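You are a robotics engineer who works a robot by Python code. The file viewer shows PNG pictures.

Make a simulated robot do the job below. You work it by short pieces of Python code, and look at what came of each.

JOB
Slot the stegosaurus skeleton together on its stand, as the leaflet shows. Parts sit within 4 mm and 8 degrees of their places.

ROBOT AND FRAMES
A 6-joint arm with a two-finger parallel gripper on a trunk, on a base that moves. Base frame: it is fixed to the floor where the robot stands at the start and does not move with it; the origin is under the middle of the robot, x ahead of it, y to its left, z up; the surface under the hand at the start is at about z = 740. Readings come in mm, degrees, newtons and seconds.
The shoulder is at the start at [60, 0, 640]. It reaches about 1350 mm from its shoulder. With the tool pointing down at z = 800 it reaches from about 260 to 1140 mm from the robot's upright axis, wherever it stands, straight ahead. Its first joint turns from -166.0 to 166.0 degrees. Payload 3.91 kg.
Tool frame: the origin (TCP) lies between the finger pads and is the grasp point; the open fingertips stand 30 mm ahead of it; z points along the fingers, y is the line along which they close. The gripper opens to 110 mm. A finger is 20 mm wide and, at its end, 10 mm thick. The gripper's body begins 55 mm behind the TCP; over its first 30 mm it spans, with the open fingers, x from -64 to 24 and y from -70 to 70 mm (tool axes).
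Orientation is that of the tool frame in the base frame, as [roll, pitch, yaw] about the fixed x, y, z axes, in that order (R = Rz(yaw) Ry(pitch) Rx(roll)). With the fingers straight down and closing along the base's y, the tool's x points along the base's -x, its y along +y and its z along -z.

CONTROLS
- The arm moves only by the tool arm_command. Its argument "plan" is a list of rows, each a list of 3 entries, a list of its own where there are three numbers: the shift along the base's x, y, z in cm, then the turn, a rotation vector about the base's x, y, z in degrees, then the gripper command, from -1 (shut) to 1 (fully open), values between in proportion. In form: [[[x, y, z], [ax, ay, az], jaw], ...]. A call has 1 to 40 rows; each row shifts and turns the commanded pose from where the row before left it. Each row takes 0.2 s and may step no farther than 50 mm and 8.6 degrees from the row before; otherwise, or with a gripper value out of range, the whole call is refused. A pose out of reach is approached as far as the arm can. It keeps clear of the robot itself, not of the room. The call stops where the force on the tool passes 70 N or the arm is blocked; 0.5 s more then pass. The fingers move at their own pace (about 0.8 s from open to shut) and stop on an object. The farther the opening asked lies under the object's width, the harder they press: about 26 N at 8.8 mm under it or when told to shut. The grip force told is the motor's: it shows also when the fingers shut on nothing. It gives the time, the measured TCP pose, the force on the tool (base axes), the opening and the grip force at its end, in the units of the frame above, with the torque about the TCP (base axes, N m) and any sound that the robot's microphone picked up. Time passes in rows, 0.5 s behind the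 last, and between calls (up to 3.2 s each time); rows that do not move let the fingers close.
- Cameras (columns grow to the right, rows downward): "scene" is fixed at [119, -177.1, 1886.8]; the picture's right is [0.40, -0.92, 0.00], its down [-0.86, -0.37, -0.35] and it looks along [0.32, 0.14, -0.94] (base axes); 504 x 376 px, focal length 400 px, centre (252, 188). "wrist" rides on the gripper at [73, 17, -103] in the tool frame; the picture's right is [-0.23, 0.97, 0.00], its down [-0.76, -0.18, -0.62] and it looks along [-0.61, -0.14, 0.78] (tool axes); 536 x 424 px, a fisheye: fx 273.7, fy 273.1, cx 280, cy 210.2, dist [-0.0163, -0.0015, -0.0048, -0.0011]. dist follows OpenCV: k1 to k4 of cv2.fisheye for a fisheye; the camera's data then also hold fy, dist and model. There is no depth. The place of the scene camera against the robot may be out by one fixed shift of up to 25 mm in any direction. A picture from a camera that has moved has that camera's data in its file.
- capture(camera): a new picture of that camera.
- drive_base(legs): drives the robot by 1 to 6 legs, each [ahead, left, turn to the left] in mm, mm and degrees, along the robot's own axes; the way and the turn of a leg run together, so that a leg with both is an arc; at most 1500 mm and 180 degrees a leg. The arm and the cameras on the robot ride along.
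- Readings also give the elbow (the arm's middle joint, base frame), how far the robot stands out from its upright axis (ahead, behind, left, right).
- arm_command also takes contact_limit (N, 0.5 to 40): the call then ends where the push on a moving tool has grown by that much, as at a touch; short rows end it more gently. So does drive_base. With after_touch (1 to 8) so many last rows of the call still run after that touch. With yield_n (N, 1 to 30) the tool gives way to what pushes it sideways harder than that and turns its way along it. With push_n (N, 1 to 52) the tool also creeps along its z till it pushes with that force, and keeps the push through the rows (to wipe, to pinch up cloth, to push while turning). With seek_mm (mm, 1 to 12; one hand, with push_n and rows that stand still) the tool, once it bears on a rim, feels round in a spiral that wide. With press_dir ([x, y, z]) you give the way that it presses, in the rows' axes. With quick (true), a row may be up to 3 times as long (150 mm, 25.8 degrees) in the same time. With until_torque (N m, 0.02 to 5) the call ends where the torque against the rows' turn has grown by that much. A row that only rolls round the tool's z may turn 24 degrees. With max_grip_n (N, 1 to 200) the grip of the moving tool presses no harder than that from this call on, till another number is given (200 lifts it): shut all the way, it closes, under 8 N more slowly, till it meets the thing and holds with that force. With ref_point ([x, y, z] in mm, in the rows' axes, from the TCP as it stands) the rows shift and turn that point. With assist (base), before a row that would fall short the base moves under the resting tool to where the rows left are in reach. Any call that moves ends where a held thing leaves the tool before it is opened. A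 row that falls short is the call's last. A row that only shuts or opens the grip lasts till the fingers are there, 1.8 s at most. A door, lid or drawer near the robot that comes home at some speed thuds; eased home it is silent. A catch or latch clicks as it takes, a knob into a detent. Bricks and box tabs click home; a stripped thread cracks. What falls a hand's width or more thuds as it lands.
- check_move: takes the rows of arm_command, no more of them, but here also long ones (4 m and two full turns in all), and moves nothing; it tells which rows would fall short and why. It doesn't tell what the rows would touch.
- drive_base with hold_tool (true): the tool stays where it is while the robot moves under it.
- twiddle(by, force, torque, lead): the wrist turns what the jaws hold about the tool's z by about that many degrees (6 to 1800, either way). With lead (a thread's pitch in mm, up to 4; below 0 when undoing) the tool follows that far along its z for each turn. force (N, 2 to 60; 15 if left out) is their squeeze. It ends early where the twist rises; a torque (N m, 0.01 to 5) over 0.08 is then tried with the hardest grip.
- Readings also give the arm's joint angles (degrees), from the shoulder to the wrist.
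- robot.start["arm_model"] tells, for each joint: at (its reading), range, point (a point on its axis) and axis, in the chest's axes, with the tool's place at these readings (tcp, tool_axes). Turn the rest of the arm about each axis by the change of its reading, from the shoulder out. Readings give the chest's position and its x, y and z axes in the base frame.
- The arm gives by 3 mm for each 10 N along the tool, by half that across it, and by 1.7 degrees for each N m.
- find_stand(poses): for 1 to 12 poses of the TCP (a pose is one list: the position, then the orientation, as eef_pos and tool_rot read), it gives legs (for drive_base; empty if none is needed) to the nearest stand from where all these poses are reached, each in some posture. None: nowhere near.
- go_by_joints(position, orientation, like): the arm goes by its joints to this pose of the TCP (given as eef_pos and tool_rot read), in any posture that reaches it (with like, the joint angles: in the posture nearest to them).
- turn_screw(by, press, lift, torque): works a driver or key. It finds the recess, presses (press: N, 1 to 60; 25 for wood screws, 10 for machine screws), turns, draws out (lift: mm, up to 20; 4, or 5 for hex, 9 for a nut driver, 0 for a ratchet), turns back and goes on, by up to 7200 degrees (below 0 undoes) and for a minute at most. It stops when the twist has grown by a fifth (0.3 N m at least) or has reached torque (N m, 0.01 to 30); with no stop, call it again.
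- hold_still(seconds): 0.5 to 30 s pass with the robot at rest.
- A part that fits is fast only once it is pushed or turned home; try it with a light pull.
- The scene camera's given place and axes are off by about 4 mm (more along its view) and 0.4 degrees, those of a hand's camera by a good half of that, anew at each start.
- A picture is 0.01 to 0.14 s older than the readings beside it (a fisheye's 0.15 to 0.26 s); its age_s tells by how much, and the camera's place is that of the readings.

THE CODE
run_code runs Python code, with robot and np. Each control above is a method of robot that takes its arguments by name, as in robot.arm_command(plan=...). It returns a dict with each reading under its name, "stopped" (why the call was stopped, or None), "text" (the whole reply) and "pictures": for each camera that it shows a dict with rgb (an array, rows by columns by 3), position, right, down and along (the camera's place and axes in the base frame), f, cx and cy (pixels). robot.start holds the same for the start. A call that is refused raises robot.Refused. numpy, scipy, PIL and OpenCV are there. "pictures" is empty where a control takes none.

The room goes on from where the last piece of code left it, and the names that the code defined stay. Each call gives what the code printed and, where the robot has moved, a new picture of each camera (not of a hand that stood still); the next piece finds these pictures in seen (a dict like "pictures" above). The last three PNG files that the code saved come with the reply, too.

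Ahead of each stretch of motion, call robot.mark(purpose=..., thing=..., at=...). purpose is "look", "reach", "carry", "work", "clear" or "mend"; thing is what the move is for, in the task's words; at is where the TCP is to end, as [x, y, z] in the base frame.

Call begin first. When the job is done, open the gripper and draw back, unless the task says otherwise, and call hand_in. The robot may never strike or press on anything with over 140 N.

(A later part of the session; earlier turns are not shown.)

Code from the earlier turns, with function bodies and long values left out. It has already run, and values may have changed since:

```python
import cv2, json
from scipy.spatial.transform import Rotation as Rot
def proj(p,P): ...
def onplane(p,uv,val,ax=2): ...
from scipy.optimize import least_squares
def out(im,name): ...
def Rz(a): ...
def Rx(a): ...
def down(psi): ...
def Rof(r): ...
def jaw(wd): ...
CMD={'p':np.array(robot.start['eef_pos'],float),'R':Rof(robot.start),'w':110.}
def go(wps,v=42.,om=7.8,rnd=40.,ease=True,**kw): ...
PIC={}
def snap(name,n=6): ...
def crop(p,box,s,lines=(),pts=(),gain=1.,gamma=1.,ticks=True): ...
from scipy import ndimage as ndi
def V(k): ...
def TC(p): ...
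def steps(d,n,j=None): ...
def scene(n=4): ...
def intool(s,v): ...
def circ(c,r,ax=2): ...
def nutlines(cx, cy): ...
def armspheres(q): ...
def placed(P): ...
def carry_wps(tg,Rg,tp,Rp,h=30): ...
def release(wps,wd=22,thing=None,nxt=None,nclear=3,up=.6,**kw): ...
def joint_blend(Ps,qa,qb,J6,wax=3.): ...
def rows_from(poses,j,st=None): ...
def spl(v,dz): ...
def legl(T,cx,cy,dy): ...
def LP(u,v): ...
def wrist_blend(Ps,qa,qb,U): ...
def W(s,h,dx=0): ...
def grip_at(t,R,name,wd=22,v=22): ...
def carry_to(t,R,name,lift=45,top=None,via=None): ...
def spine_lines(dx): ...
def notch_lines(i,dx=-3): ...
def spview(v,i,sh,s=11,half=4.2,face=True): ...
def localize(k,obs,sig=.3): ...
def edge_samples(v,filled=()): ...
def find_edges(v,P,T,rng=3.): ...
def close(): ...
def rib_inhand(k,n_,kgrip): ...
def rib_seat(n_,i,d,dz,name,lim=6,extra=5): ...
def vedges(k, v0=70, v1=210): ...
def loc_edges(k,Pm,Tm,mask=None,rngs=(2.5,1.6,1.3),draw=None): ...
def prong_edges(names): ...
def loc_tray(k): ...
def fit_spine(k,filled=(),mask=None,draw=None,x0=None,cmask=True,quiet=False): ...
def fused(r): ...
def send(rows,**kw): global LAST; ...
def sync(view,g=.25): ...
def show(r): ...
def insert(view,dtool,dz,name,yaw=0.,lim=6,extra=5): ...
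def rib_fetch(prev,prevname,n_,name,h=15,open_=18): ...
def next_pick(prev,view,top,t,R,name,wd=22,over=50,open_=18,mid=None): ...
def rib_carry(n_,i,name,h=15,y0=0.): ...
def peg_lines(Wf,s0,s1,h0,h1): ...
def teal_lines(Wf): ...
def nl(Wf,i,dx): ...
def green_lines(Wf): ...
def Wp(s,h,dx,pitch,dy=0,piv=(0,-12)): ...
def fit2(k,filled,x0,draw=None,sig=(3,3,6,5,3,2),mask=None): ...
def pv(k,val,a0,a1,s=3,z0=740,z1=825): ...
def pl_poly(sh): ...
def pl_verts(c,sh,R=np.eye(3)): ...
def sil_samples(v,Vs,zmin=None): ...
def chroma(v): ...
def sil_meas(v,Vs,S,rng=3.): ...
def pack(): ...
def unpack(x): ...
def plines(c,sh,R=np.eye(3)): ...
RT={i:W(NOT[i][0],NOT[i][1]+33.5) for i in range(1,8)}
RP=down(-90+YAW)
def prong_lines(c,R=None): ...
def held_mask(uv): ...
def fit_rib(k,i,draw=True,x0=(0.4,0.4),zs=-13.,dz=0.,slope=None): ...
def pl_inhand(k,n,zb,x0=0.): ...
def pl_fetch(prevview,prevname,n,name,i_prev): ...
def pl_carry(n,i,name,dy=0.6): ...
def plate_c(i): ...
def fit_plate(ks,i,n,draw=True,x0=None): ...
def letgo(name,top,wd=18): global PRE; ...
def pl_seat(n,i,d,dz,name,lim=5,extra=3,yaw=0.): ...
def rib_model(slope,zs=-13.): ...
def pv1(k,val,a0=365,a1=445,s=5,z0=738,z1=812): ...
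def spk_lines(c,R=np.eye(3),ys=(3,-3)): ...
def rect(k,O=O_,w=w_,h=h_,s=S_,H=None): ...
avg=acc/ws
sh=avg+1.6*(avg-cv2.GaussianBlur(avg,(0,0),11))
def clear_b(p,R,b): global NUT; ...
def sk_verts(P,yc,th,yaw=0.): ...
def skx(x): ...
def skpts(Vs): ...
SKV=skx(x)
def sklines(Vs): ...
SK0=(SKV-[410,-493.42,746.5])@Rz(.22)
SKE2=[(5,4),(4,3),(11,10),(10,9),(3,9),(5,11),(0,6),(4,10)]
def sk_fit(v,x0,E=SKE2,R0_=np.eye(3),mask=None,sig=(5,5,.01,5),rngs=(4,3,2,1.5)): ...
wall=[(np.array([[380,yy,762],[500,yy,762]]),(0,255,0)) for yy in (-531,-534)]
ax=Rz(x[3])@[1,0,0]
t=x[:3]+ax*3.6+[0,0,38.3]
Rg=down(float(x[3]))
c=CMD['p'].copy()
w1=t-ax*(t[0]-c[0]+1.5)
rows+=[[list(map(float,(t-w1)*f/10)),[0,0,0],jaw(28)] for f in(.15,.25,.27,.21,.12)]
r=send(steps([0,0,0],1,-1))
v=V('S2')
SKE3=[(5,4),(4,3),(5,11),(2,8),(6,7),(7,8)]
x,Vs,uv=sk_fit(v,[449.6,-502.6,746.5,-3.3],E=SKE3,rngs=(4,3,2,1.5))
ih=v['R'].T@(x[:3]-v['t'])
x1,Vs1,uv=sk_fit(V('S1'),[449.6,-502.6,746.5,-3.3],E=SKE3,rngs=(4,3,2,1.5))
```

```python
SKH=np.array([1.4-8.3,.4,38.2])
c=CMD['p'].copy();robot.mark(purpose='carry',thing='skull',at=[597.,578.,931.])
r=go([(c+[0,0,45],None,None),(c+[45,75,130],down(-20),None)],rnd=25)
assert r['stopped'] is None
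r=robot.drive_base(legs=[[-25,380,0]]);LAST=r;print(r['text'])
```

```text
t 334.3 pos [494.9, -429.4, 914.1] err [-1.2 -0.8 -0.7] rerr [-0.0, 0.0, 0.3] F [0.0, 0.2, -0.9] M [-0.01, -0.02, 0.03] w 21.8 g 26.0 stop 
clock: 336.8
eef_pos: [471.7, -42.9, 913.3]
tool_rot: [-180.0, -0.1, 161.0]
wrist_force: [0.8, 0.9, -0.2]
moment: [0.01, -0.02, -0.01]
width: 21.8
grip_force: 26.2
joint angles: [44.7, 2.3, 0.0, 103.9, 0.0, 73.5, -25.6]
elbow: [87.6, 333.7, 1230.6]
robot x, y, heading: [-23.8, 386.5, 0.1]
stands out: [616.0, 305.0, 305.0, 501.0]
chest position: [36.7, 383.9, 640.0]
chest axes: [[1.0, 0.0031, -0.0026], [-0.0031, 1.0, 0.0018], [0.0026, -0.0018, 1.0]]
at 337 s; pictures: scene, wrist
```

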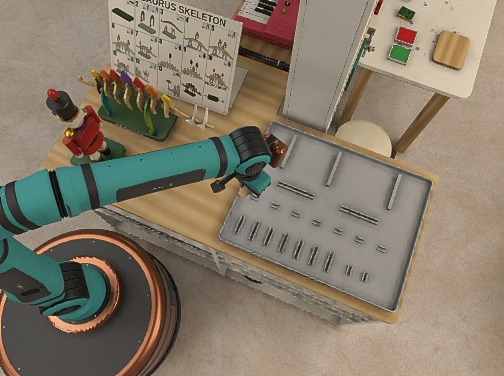

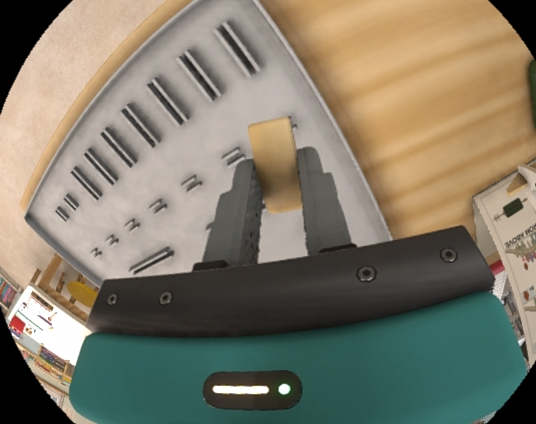

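```python
yaw=r['tool_rot'][2]-180;yaw=(yaw+180)%360-180;print(yaw,np.degrees(Rot.from_matrix(Rof(r)@down(yaw).T).as_rotvec()))
CMD['p']=np.array(r['eef_pos'])+[.5,.4,.5];CMD['R']=down(yaw-.1)
PEG=W(245.9,-23.5);print(PEG)
t=PEG+[-15,-SKH[0]-10,62.5]
B=(-24,386)
for P_ in ([550,120,1035],[594,300,1044],[594,460,1042],[594,566,985],t,PEG+[0,7,24]): print(np.round(P_),clear_b(P_,RP,B)[1])
robot.mark(purpose='carry',thing='skull',at=[float(a) for a in t])
r=go([(np.array([555,130,1030.]),down(-68),None),(np.array([594,300,1044.]),RP,None),(np.array([594,470,1042.]),None,None),(t+[0,0,62],None,None),(t,None,None)],rnd=35)
p=snap('S3');v=V('S3')
def pegl(Wf): return [np.array([Wf(s,-23.5,dx) for s,dx in[(241.6,-3),(250.2,-3),(250.2,3),(241.6,3),(241.6,-3)]]),np.array([Wf(s,h,3) for s,h in[(222.9,-37.5),(239.9,-37.5),(239.9,-25.2),(241.6,-23.5),(250.2,-23.5),(251.9,-25.2),(251.9,-37.5),(258.9,-37.5),(258.9,-46)]])]
out(np.hstack([crop(v,(260,90,330,180),10,lines=pegl(W)),crop(v,(260,90,330,180),10)]),'a.png')
```

```text
-19.0 [ 0.   0.1 -0.7]
[608.9 569.4 862.9]
[ 550  120 1035] {'fore': 198, 'wrist': 271, 'neck': 251, 'body': 245, 'cam': 207, 'copper': 337}
[ 594  300 1044] {'fore': 118, 'wrist': 175, 'neck': 141, 'body': 110, 'cam': 146, 'copper': 197}
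[ 594  460 1042] {'fore': 95, 'wrist': 155, 'neck': 114, 'body': 75, 'cam': 180, 'copper': 106}
[594 566 985] {'fore': 94, 'wrist': 170, 'neck': 154, 'body': 135, 'cam': 243, 'copper': 109}
[594. 566. 925.] {'fore': 69, 'wrist': 150, 'neck': 145, 'body': 126, 'cam': 237, 'copper': 84}
[609. 576. 887.] {'fore': 62, 'wrist': 163, 'neck': 154, 'body': 141, 'cam': 247, 'copper': 96}
t 342.2 pos [592.8, 567.5, 925.0] err [-1.1  1.2 -0.4] rerr [-0.0, 0.0, -0.5] F [1.4, 0.2, -0.3] M [-0.01, -0.01, -0.02] w 21.8 g 26.1 stop
at 342 s; pictures: scene, wrist, a.png
```

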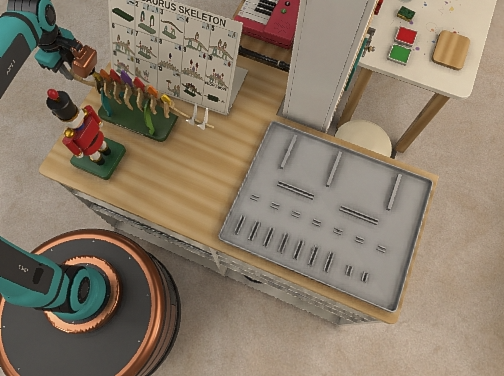

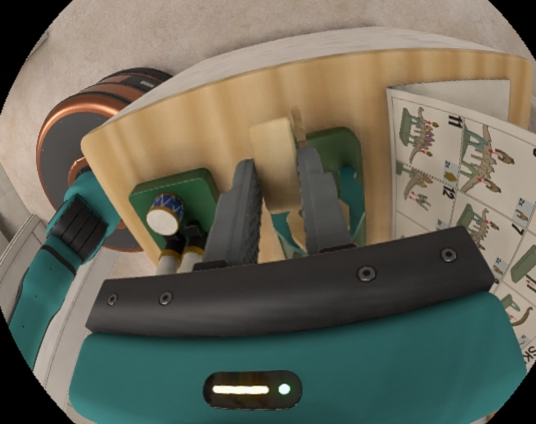

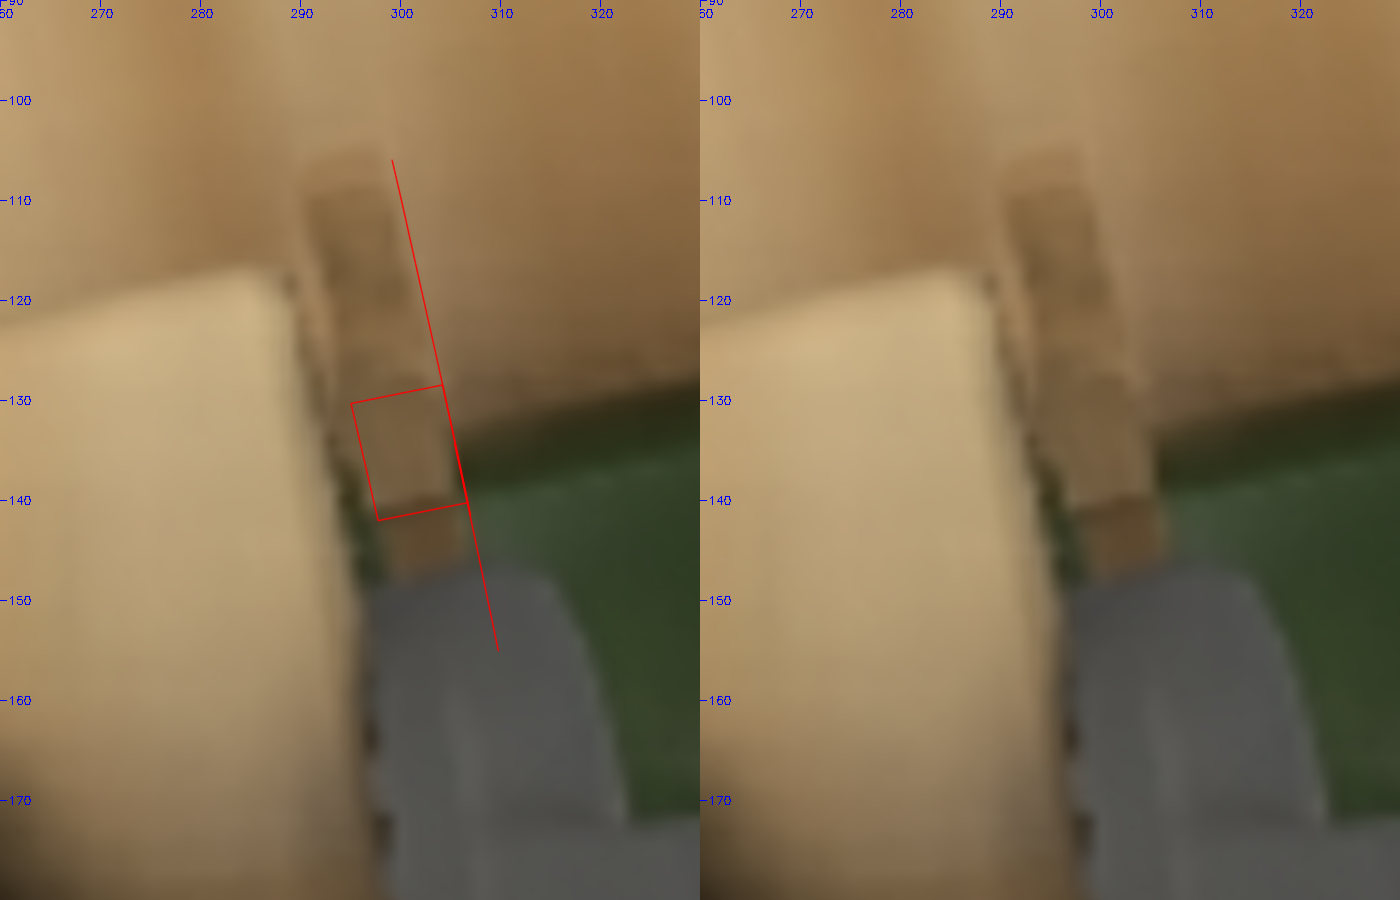

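```python
p=snap('S3',24);v=V('S3');tc=TC(PIC['S3']);tc['f32']=PIC['S3']['f32']
im=crop(v,(280,98,320,155),18,ticks=False).astype(np.float32);g=im
g=np.clip((g-np.array([85,65,40]))*2.8,0,255).astype(np.uint8).copy()
for xx in range(280,320,5): cv2.putText(g,str(xx),((xx-280)*18-10,14),0,.45,(255,0,255),1);cv2.line(g,((xx-280)*18,16),((xx-280)*18,24),(255,0,255),1)
for yy in range(100,155,5): cv2.putText(g,str(yy),(2,(yy-98)*18+4),0,.45,(255,0,255),1)
g2=g.copy()
for s_,h_ in[(258.9,-46),(258.9,-37.5),(251.9,-37.5),(251.9,-25.2),(250.2,-23.5),(241.6,-23.5),(239.9,-25.2)]:
    q=proj(v,np.array([W(s_,h_,-3),W(s_,h_,3)]));print(s_,h_,q.round(1).tolist());q=((q-[280,98])*18).astype(int);cv2.line(g2,tuple(map(int,q[0])),tuple(map(int,q[1])),(255,0,0),1)
out(np.hstack([g,g2]),'a.png')
print(v['t'],v['R'].T@(PEG-v['t']))
out(np.hstack([crop(V('Y1_3'),(235,5,275,65),14,lines=pegl(W)),crop(V('Y1_3'),(235,5,275,65),14)]),'b.png')
```

```text
258.9 -46 [[290.8, 107.7], [299.2, 106.0]]
258.9 -37.5 [[291.3, 111.3], [300.0, 109.5]]
251.9 -37.5 [[293.5, 120.6], [302.1, 118.8]]
251.9 -25.2 [[294.4, 127.0], [303.5, 125.1]]
250.2 -23.5 [[295.0, 130.3], [304.2, 128.4]]
241.6 -23.5 [[297.8, 142.0], [306.7, 140.2]]
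239.9 -25.2 [[298.1, 143.2], [307.0, 141.4]]
[593.3 567.1 925.6] [ 2.3 15.7 62.7]
at 342 s; pictures: a.png, b.png
```

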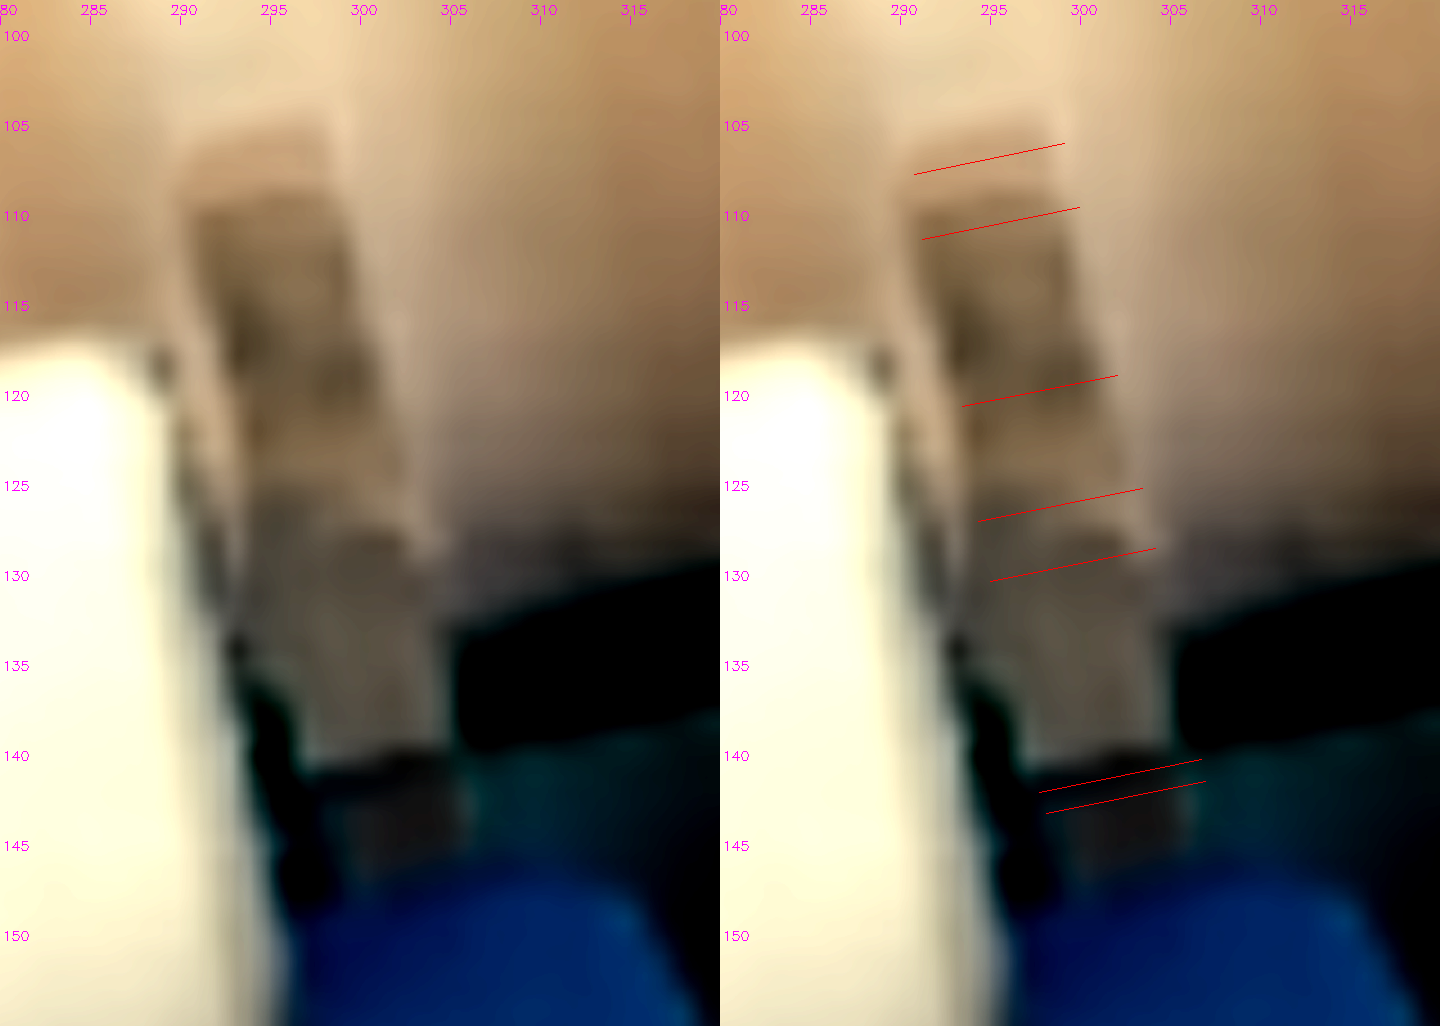

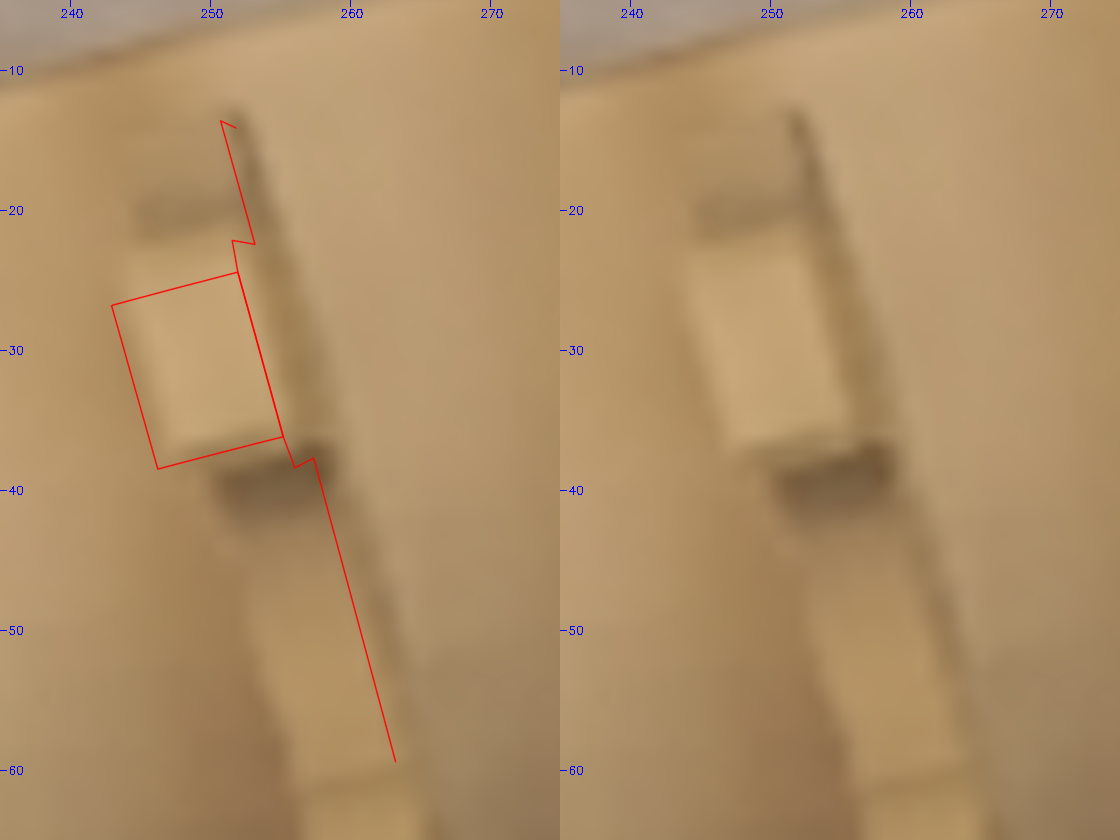

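```python
S_ref=scene(8);sync('S3');v=V('S3')
d=v['R']@np.array([10.3,14.85,0.]);d[2]=0;tgt=v['t']+d-[0,0,24.5+4.5];mv=tgt-CMD['p'];print(tgt,mv)
robot.mark(purpose='carry',thing='skull',at=[float(a) for a in tgt-[0,0,9.5]])
lat=np.array([mv[0],mv[1],0]);dzt=-mv[2]
rows=[[list(map(float,(lat*f+[0,0,-z])/10)),[0,0,a],-1] for f,z,a in[(.3,2,.1),(.4,4,.1),(.3,5,.1)]]+steps([0,0,-(dzt-11-7)],3,-1)+steps([0,0,-7],3,-1)
r=send(rows)
p=snap('S4',8);s=scene(8)
def tailshift(a,b,box=(183,100,216,132)):
    A=crop(a,box,6,ticks=False).astype(np.float32)[...,2];B_=crop(b,box,6,ticks=False).astype(np.float32)[...,2]
    m=cv2.dilate((A>np.percentile(A,93)).astype(np.uint8),np.ones((25,25),np.uint8));m[:int(.2*len(m))]=0
    H=np.eye(2,3,dtype=np.float32);cc,H=cv2.findTransformECC(A,B_,H,cv2.MOTION_TRANSLATION,(3,100,1e-6),m,5);return H[:,2]/6,cc
print(tailshift(S_ref,s),'per mm up',proj(s,W(-150,0))-proj(s,W(-150,-1)),'per mm +y',proj(s,W(-149,0))-proj(s,W(-150,0)),'per mm +x',proj(s,W(-150,0,1))-proj(s,W(-150,0)))
out(np.vstack([crop(S_ref,(55,50,225,140),7),crop(s,(55,50,225,140),7)]),'a.png')
```

```text
[608.1 577.5 896.6] [ 14.4  11.  -28.9]
t 344.4 pos [607.4, 576.7, 899.2] err [-0.7 -0.8  2.6] rerr [0.03, -0.01, -0.55] F [-0.5, 0.5, 2.1] M [0.0, -0.05, 0.03] w 21.8 g 26.3 stop 
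(array([-1. , -2.6], dtype=float32), 0.9136251823697417) per mm up [-0.  -0.2] per mm +y [-0.3 -0.1] per mm +x [ 0.2 -0.3]
at 345 s; pictures: scene, wrist, a.png
```

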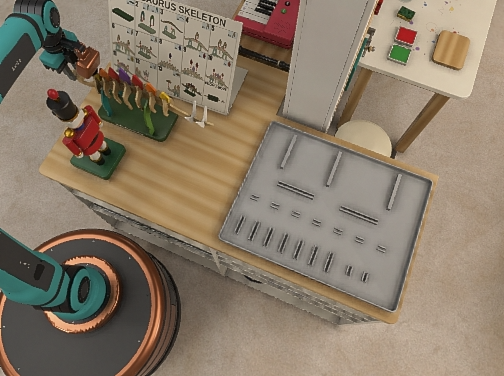

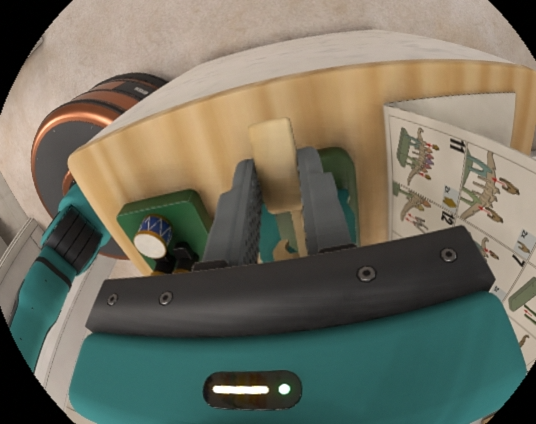

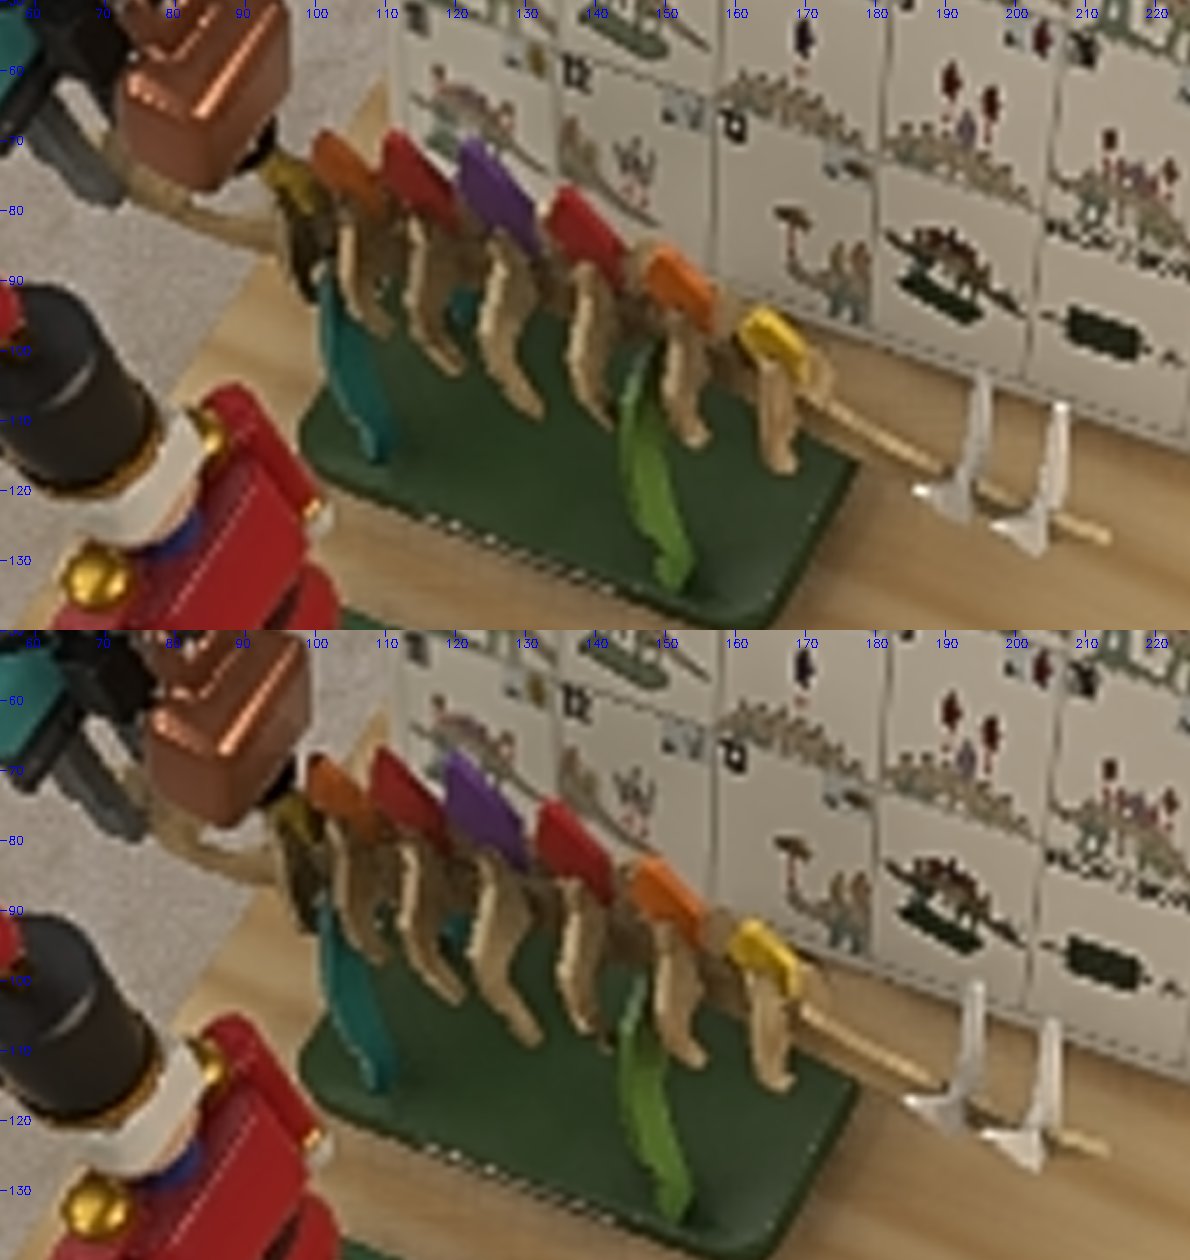

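```python
p=snap('S4',16);v=V('S4');tc=TC(PIC['S4']);tc['f32']=PIC['S4']['f32']
def Wq(s,h,dx=0,pitch=-2.1,off=(0,0,0)):
    a=np.radians(pitch);ds=s-152;dh=h+15
    return W(152+ds*np.cos(a)-dh*np.sin(a),-15+ds*np.sin(a)+dh*np.cos(a),dx)+off
off=np.array([-.45,1.1,0])
neck=[np.array([Wq(s_,h_,dx,off=off) for s_,h_ in[(239.9,-37.5),(222.9,-37.5),(176.4,-3.5)]]) for dx in(-3,3)]
print(v['t'],v['R'].T@(Wq(245.9,-23.5,off=off)-v['t']))
out(np.hstack([crop(v,(245,180,325,270),9,lines=neck,gamma=.8),crop(v,(245,180,325,270),9,gamma=.8)]),'a.png')
out(np.hstack([crop(V('S3'),(235,105,320,225),7,gamma=.8),crop(v,(235,105,320,225),7,gamma=.8)]),'b.png')
```

```text
[608.5 577.4 899.1] [-7.2 -0.1 39.7]
at 345 s; pictures: a.png, b.png
```

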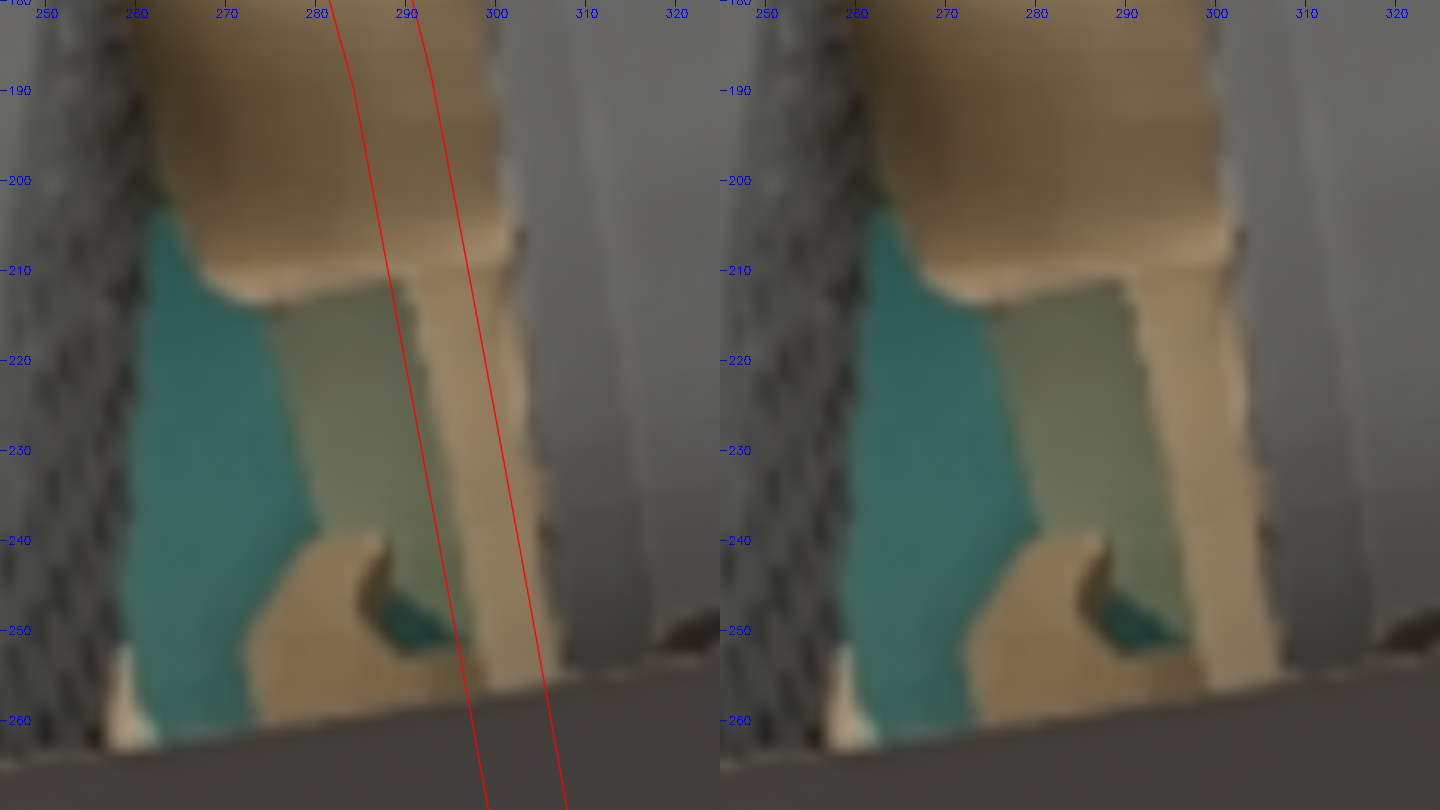

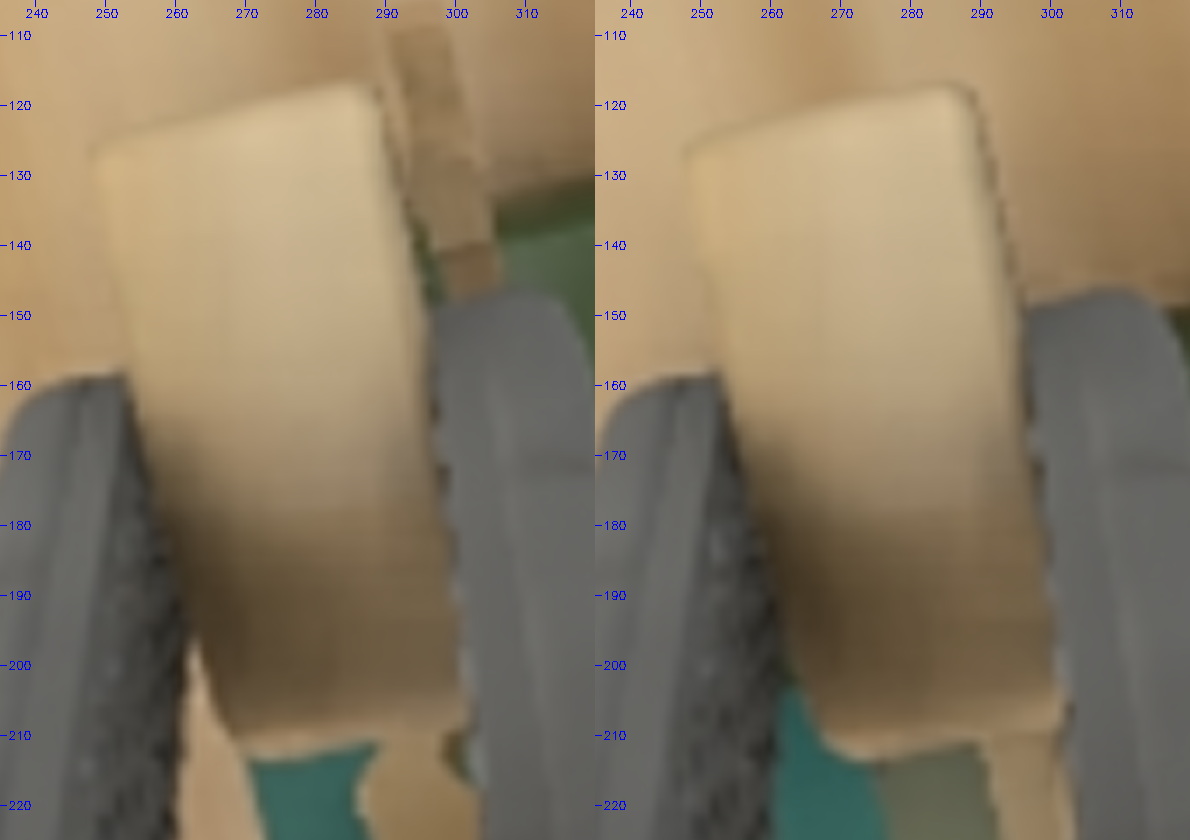

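```python
print('nose corners',onplane(tc,[(247.3,126.3),(288.6,116.8)],30.2).round(2).tolist(),'rear',onplane(tc,[(269,213.6),(303,207.7)],22.9).round(2).tolist())
print('sides',onplane(tc,[(252.3,150),(294.9,146)],[23.,38.][0]).round(2)[0],onplane(tc,[(294.9,140)],38.2).round(2))
v3=V('S3');off3=v3['R']@np.array([1.1,-.45,0])
# rib 1 features in S3, then predicted in S4
yr=W(174,0)[1]+off3[1]
F=onplane(v3,[(298.3,213),(286.3,219)],yr,ax=1);print(F)
def mv_(P,pitch,dy,dx):
    piv=W(152,-15)+off3;return (P-piv)@Rx(pitch).T+piv+[dx,dy,0]
obs=np.array([(284.7,246),(272,252)])
sol=least_squares(lambda z:(proj(v,mv_(F,-2.1,z[0],z[1]))-obs).ravel(),[0,0]);print(sol.x,sol.fun.round(1))
print('peg in tool',v['R'].T@(mv_(PEG+off3,-2.1,*sol.x)-v['t']))
out(np.hstack([crop(v3,(265,190,315,265),10,gamma=.8),crop(v,(255,215,305,290),10,gamma=.8)]),'a.png')
# scene: shifts of coloured parts
def shift(a,b,c,rad=6):
    q=proj(a,c);box=(q[0]-rad,q[1]-rad,q[0]+rad,q[1]+rad)
    def cen(s):
        im=crop(s,box,8,ticks=False).astype(np.float32);return im
    return cen(a),cen(b)
cols={1:(0.75,.65,.1),2:(.8,.35,.08),3:(.6,.08,.1),4:(.35,.17,.5),5:(.6,.08,.1),6:(.8,.35,.08),7:(.8,.7,.1)}
res_=[]
for i in range(2,8):
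    c=RT[i]+[0,0,15];A,B_=shift(S_ref,s,c,9);cc=np.array(cols[i]);cc/=np.linalg.norm(cc);o=[]
    for im in(A,B_):
        cs=(im@cc)/(np.linalg.norm(im,axis=2)+1);w=np.clip((cs-.965)/.02,0,1);lab,n=ndi.label(w>.3)
        k=1+np.argmax(ndi.sum(w,lab,range(1,n+1)));w=w*(lab==k);o.append(np.array(ndi.center_of_mass(w))[::-1]/8)
    res_.append((c,o[1]-o[0]));print(i,(o[1]-o[0]).round(2))
res_.append((W(-150,-15),np.array([-1.0,-2.6])))
def g(z):
    piv=W(152,-15);R_=Rot.from_rotvec([z[0],z[3],0],degrees=True).as_matrix()
    return np.concatenate([proj(s,(c-piv)@R_.T+piv+[z[2],z[1],0])-proj(s,c)-d_ for c,d_ in res_]+[[z[2]*.3]])
so=least_squares(g,[-2,0,0,0]);print('pitch,dy,dx,roll',so.x.round(2),so.fun.round(1))
```

```text
nose corners [[27.58, -9.69, 30.2], [27.74, 11.93, 30.2]] rear [[-25.22, -11.33, 22.9], [-25.37, 9.0, 22.9]]
sides [17.  -9.3 23. ] [[10.7 12.1 38.2]]
[[594.4 498.6 854.1]
 [584.3 498.6 859. ]]
[1.8 1.5] [ 0.1 -0.2 -0.1  0.2]
peg in tool [-5.4  1.4 39.7]
2 [-0.4 -0.8]
3 [-1.8 -1.9]
4 [-2.6 -2. ]
5 [-1.7 -1.6]
6 [-1.7 -2.5]
7 [-1.6 -1.7]
pitch,dy,dx,roll [-2.2  1.6  0.4  0.4] [-0.8 -0.1  0.3  0.5  0.9  0.3 -0.1 -0.4 -0.1  0.3 -0.1 -0.7  0.   0.2  0.1]
at 345 s; pictures: a.png
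```

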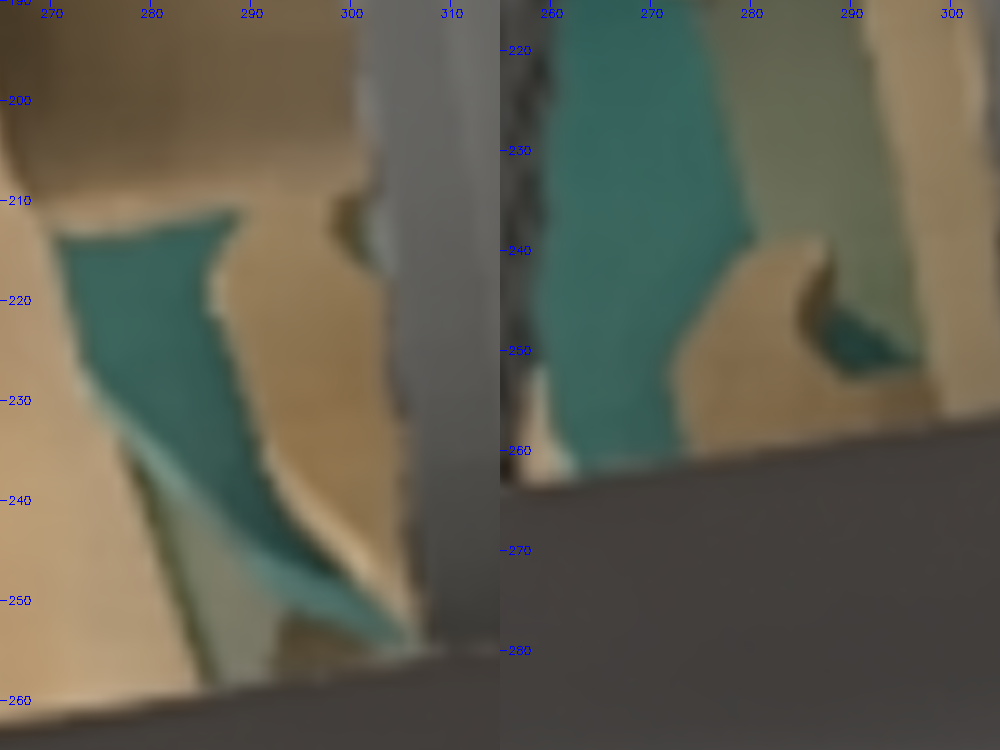

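```python
sync('S4',.4);v=V('S4');print(CMD['p'],v['t'])
a=v['R']@np.array([1.2,2.5,0])+(v['t']-CMD['p'])*[1,1,0]+[0,0,.6]
b=v['R']@np.array([0,-1.4,0])
robot.mark(purpose='mend',thing='skull',at=[float(z) for z in CMD['p']+a+b])
r=send(steps(a,4,-1)+steps([0,0,0],1,-1)+steps(b,2,-1))
p=snap('S5',12);s=scene(8);v=V('S5')
print(tailshift(S_ref,s),v['t'])
neck=[np.array([v['t']+v['R']@(np.array([-6.9,.6,0])+[s_-245.9,dx,-(h_+23.5)+38.2]) for s_,h_ in[(239.9,-37.5),(222.9,-37.5),(176.4,-3.5)]]) for dx in(-3,3)]
out(np.hstack([crop(V('S4'),(245,180,325,270),9,gamma=.8),crop(v,(245,180,325,270),9,gamma=.8,lines=neck)]),'b.png')
out(np.vstack([crop(S_ref,(55,50,225,140),7),crop(s,(55,50,225,140),7)]),'a.png')
```

```text
[608.3 577.4 897.6] [608.5 577.4 899.1]
t 346.0 pos [609.6, 578.2, 896.4] err [ 0.  -0.4 -1.8] rerr [-0.05, 0.01, -0.26] F [-0.2, -0.1, 2.3] M [-0.02, 0.02, -0.02] w 21.8 g 26.0 stop 
Traceback (most recent call last):
  File "code137", line 7, in <module>
    print(tailshift(S_ref,s),v['t'])
          ~~~~~~~~~^^^^^^^^^
  File "code134", line 11, in tailshift
    H=np.eye(2,3,dtype=np.float32);cc,H=cv2.findTransformECC(A,B_,H,cv2.MOTION_TRANSLATION,(3,100,1e-6),m,5);return H[:,2]/6,cc
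                                        ~~~~~~~~~~~~~~~~~~~~^^^^^^^^^^^^^^^^^^^^^^^^^^^^^^^^^^^^^^^^^^^^^^^^
cv2.error: OpenCV(4.12.0) /io/opencv/modules/video/src/ecc.cpp:589: error: (-7:Iterations do not converge) The algorithm stopped before its convergence. The correlation is going to be minimized. Images may be uncorrelated or non-overlapped in function 'findTransformECC'
at 346 s; pictures: scene, wrist
```

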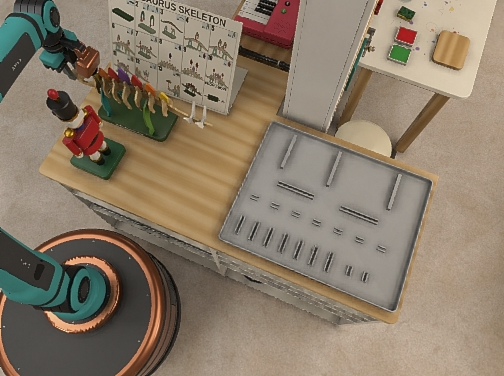

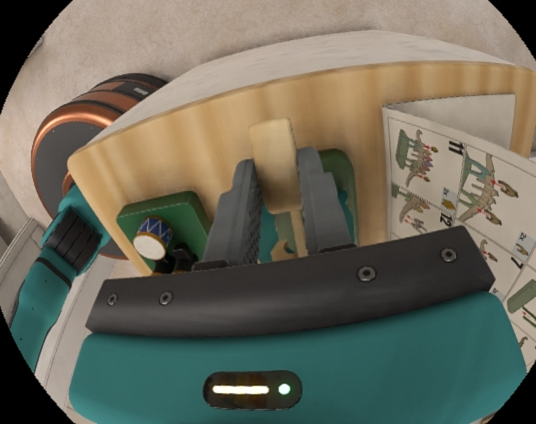

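```python
v=V('S5');print(v['t'])
neck=[np.array([v['t']+v['R']@(np.array([-6.9,.6,0])+[s_-245.9,dx,-(h_+23.5)+38.2]) for s_,h_ in[(239.9,-37.5),(222.9,-37.5),(176.4,-3.5)]]) for dx in(-3,3)]
out(np.hstack([crop(V('S4'),(245,180,325,270),9,gamma=.8),crop(v,(245,180,325,270),9,gamma=.8,lines=neck)]),'b.png')
out(np.vstack([crop(S_ref,(55,50,225,140),7),crop(s,(55,50,225,140),7)]),'a.png')
def spike_px(s):
    im=crop(s,(180,95,220,135),6,ticks=False).astype(np.float32);w=np.clip((im[...,2]-150)/30,0,1)
    yy,xx=np.mgrid[:im.shape[0],:im.shape[1]];w=w*((yy/6+95)>113+(xx/6-10)*.3)
    return np.array(ndi.center_of_mass(w))[::-1]/6+[180,95]
print(spike_px(S_ref),spike_px(s))
```

```text
[609.7 578.7 897.7]
[197.3 122.1] [193.9 121. ]
at 346 s; pictures: b.png, a.png
```

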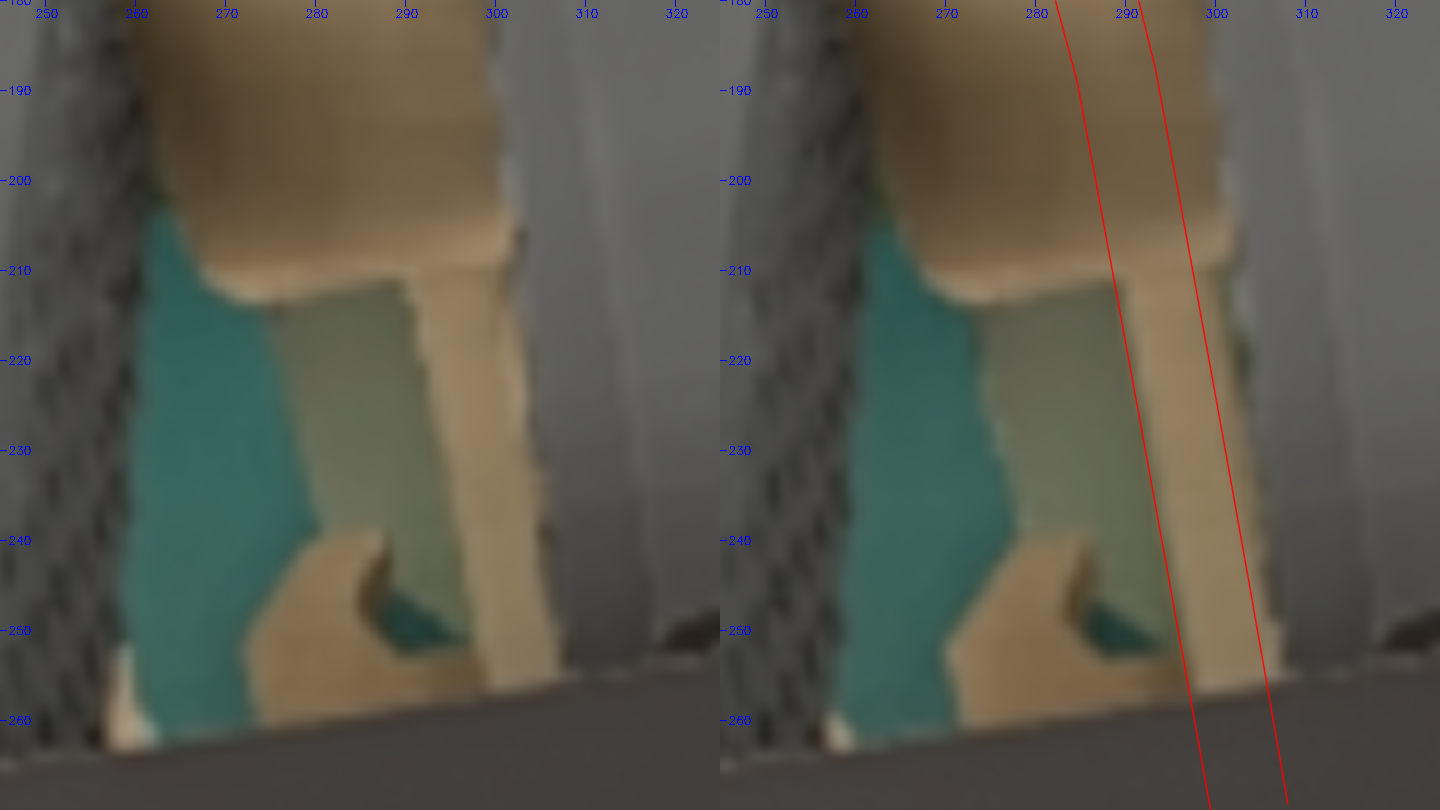

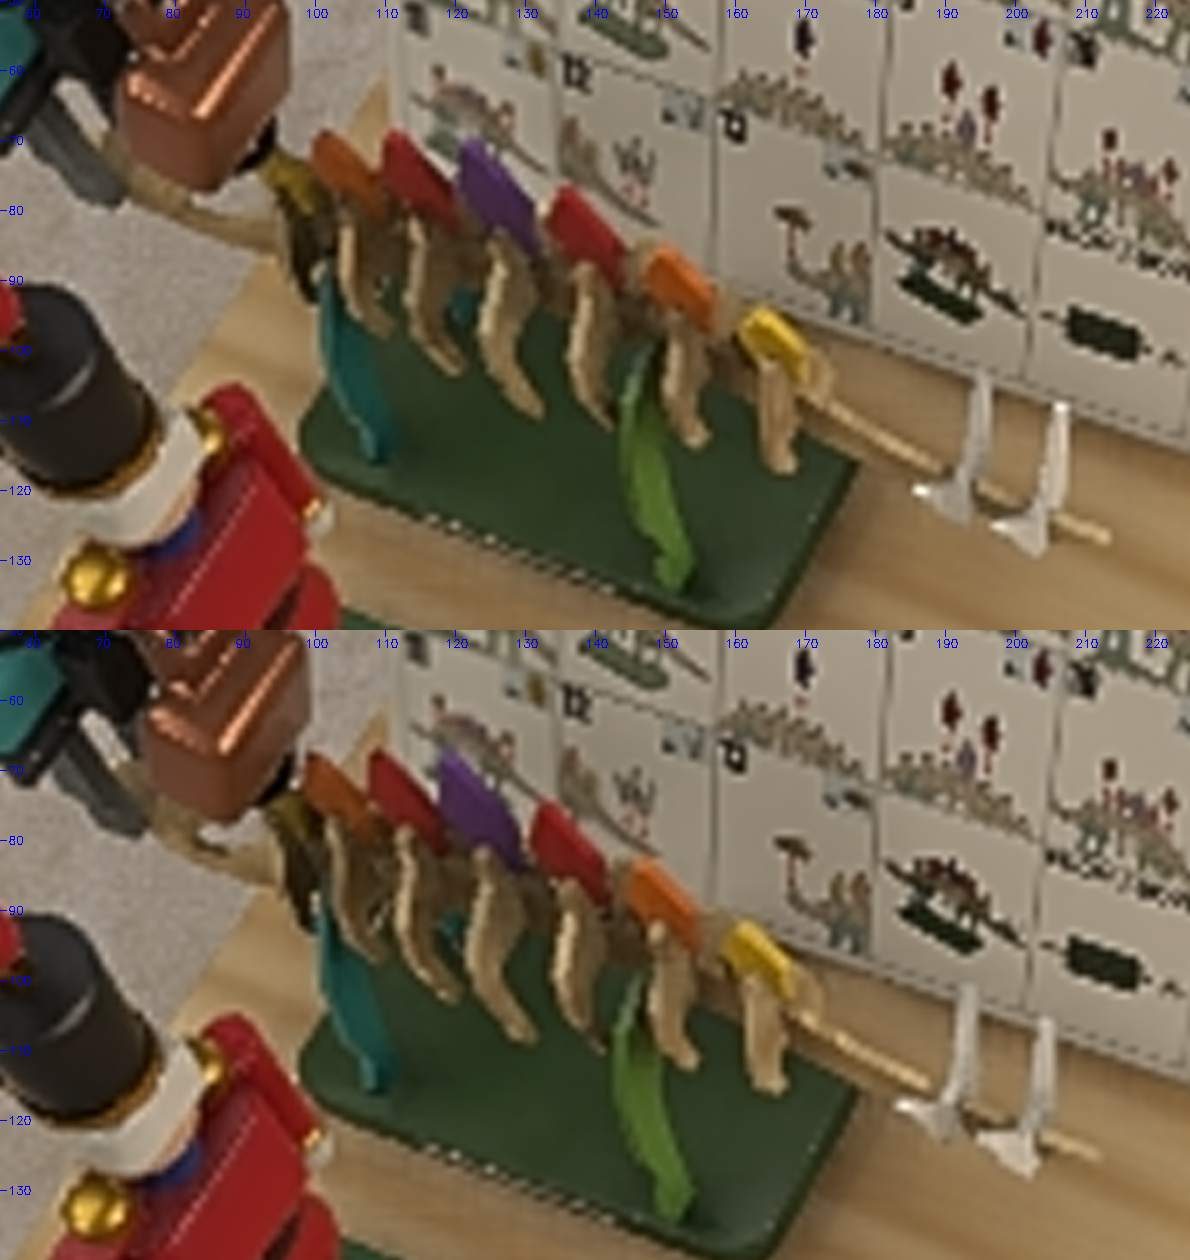

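```python
v=V('S5')
for pit in(-2.2,-2.8):
    obs=np.array([(283.0,246.3),(269.8,252.3)])
    sol=least_squares(lambda z:(proj(v,mv_(F,pit,z[0],z[1]))-obs).ravel(),[0,0]);print(pit,sol.x,sol.fun.round(1),'peg in tool',v['R'].T@(mv_(PEG+off3,pit,*sol.x)-v['t']))
# compare model of the leaflet drawing with the stack
def draw_model(a,b,cu,cv_,el,s_c,img):
    S=np.hypot(a,b);f=lambda s,dx,h:(cu-(s-245.9)*a+dx*b, cv_-(h+23.5)*S*np.cos(el)-((s-245.9)*b+dx*a)*np.sin(el))
    return f
im=np.clip(sh,0,255).astype(np.uint8)[190:700,100:760].copy();im=cv2.resize(im,None,fx=2,fy=2,interpolation=cv2.INTER_CUBIC)
g=np.clip(avg,0,255);bg=np.median(g[:150,:600],axis=(0,1));dk=np.linalg.norm(g-bg,axis=2)
def ext(y0,y1,x0,x1,th=35):
    m=dk[y0:y1,x0:x1].max(0);i=np.where(m>th)[0];return x0+i[0],x0+i[-1]
for th in(25,40,55): print(th,'skull',ext(200,335,100,450,th),'neck front',ext(590,630,150,400,th)[0],'peg rear',ext(545,575,280,360,th)[1],'yellow',ext(410,440,450,612,th),'arrow',ext(380,450,200,330,th))
out(im,'a.png')
out(np.hstack([crop(S_ref,(62,58,102,92),18),crop(s,(62,58,102,92),18)]),'b.png')
```

```text
-2.2 [4.5 1.6] [-0.1 -0.2  0.1  0.2] peg in tool [-4.   0.2 38.4]
-2.8 [4.5 1.5] [-0.1 -0.2  0.1  0.2] peg in tool [-4.2  0.2 39.3]
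25 skull (np.int64(137), np.int64(387)) neck front 220 peg rear 338 yellow (np.int64(476), np.int64(611)) arrow (np.int64(241), np.int64(277))
40 skull (np.int64(140), np.int64(383)) neck front 225 peg rear 333 yellow (np.int64(481), np.int64(611)) arrow (np.int64(245), np.int64(273))
55 skull (np.int64(142), np.int64(380)) neck front 229 peg rear 328 yellow (np.int64(484), np.int64(611)) arrow (np.int64(249), np.int64(270))
at 346 s; pictures: a.png, b.png
```

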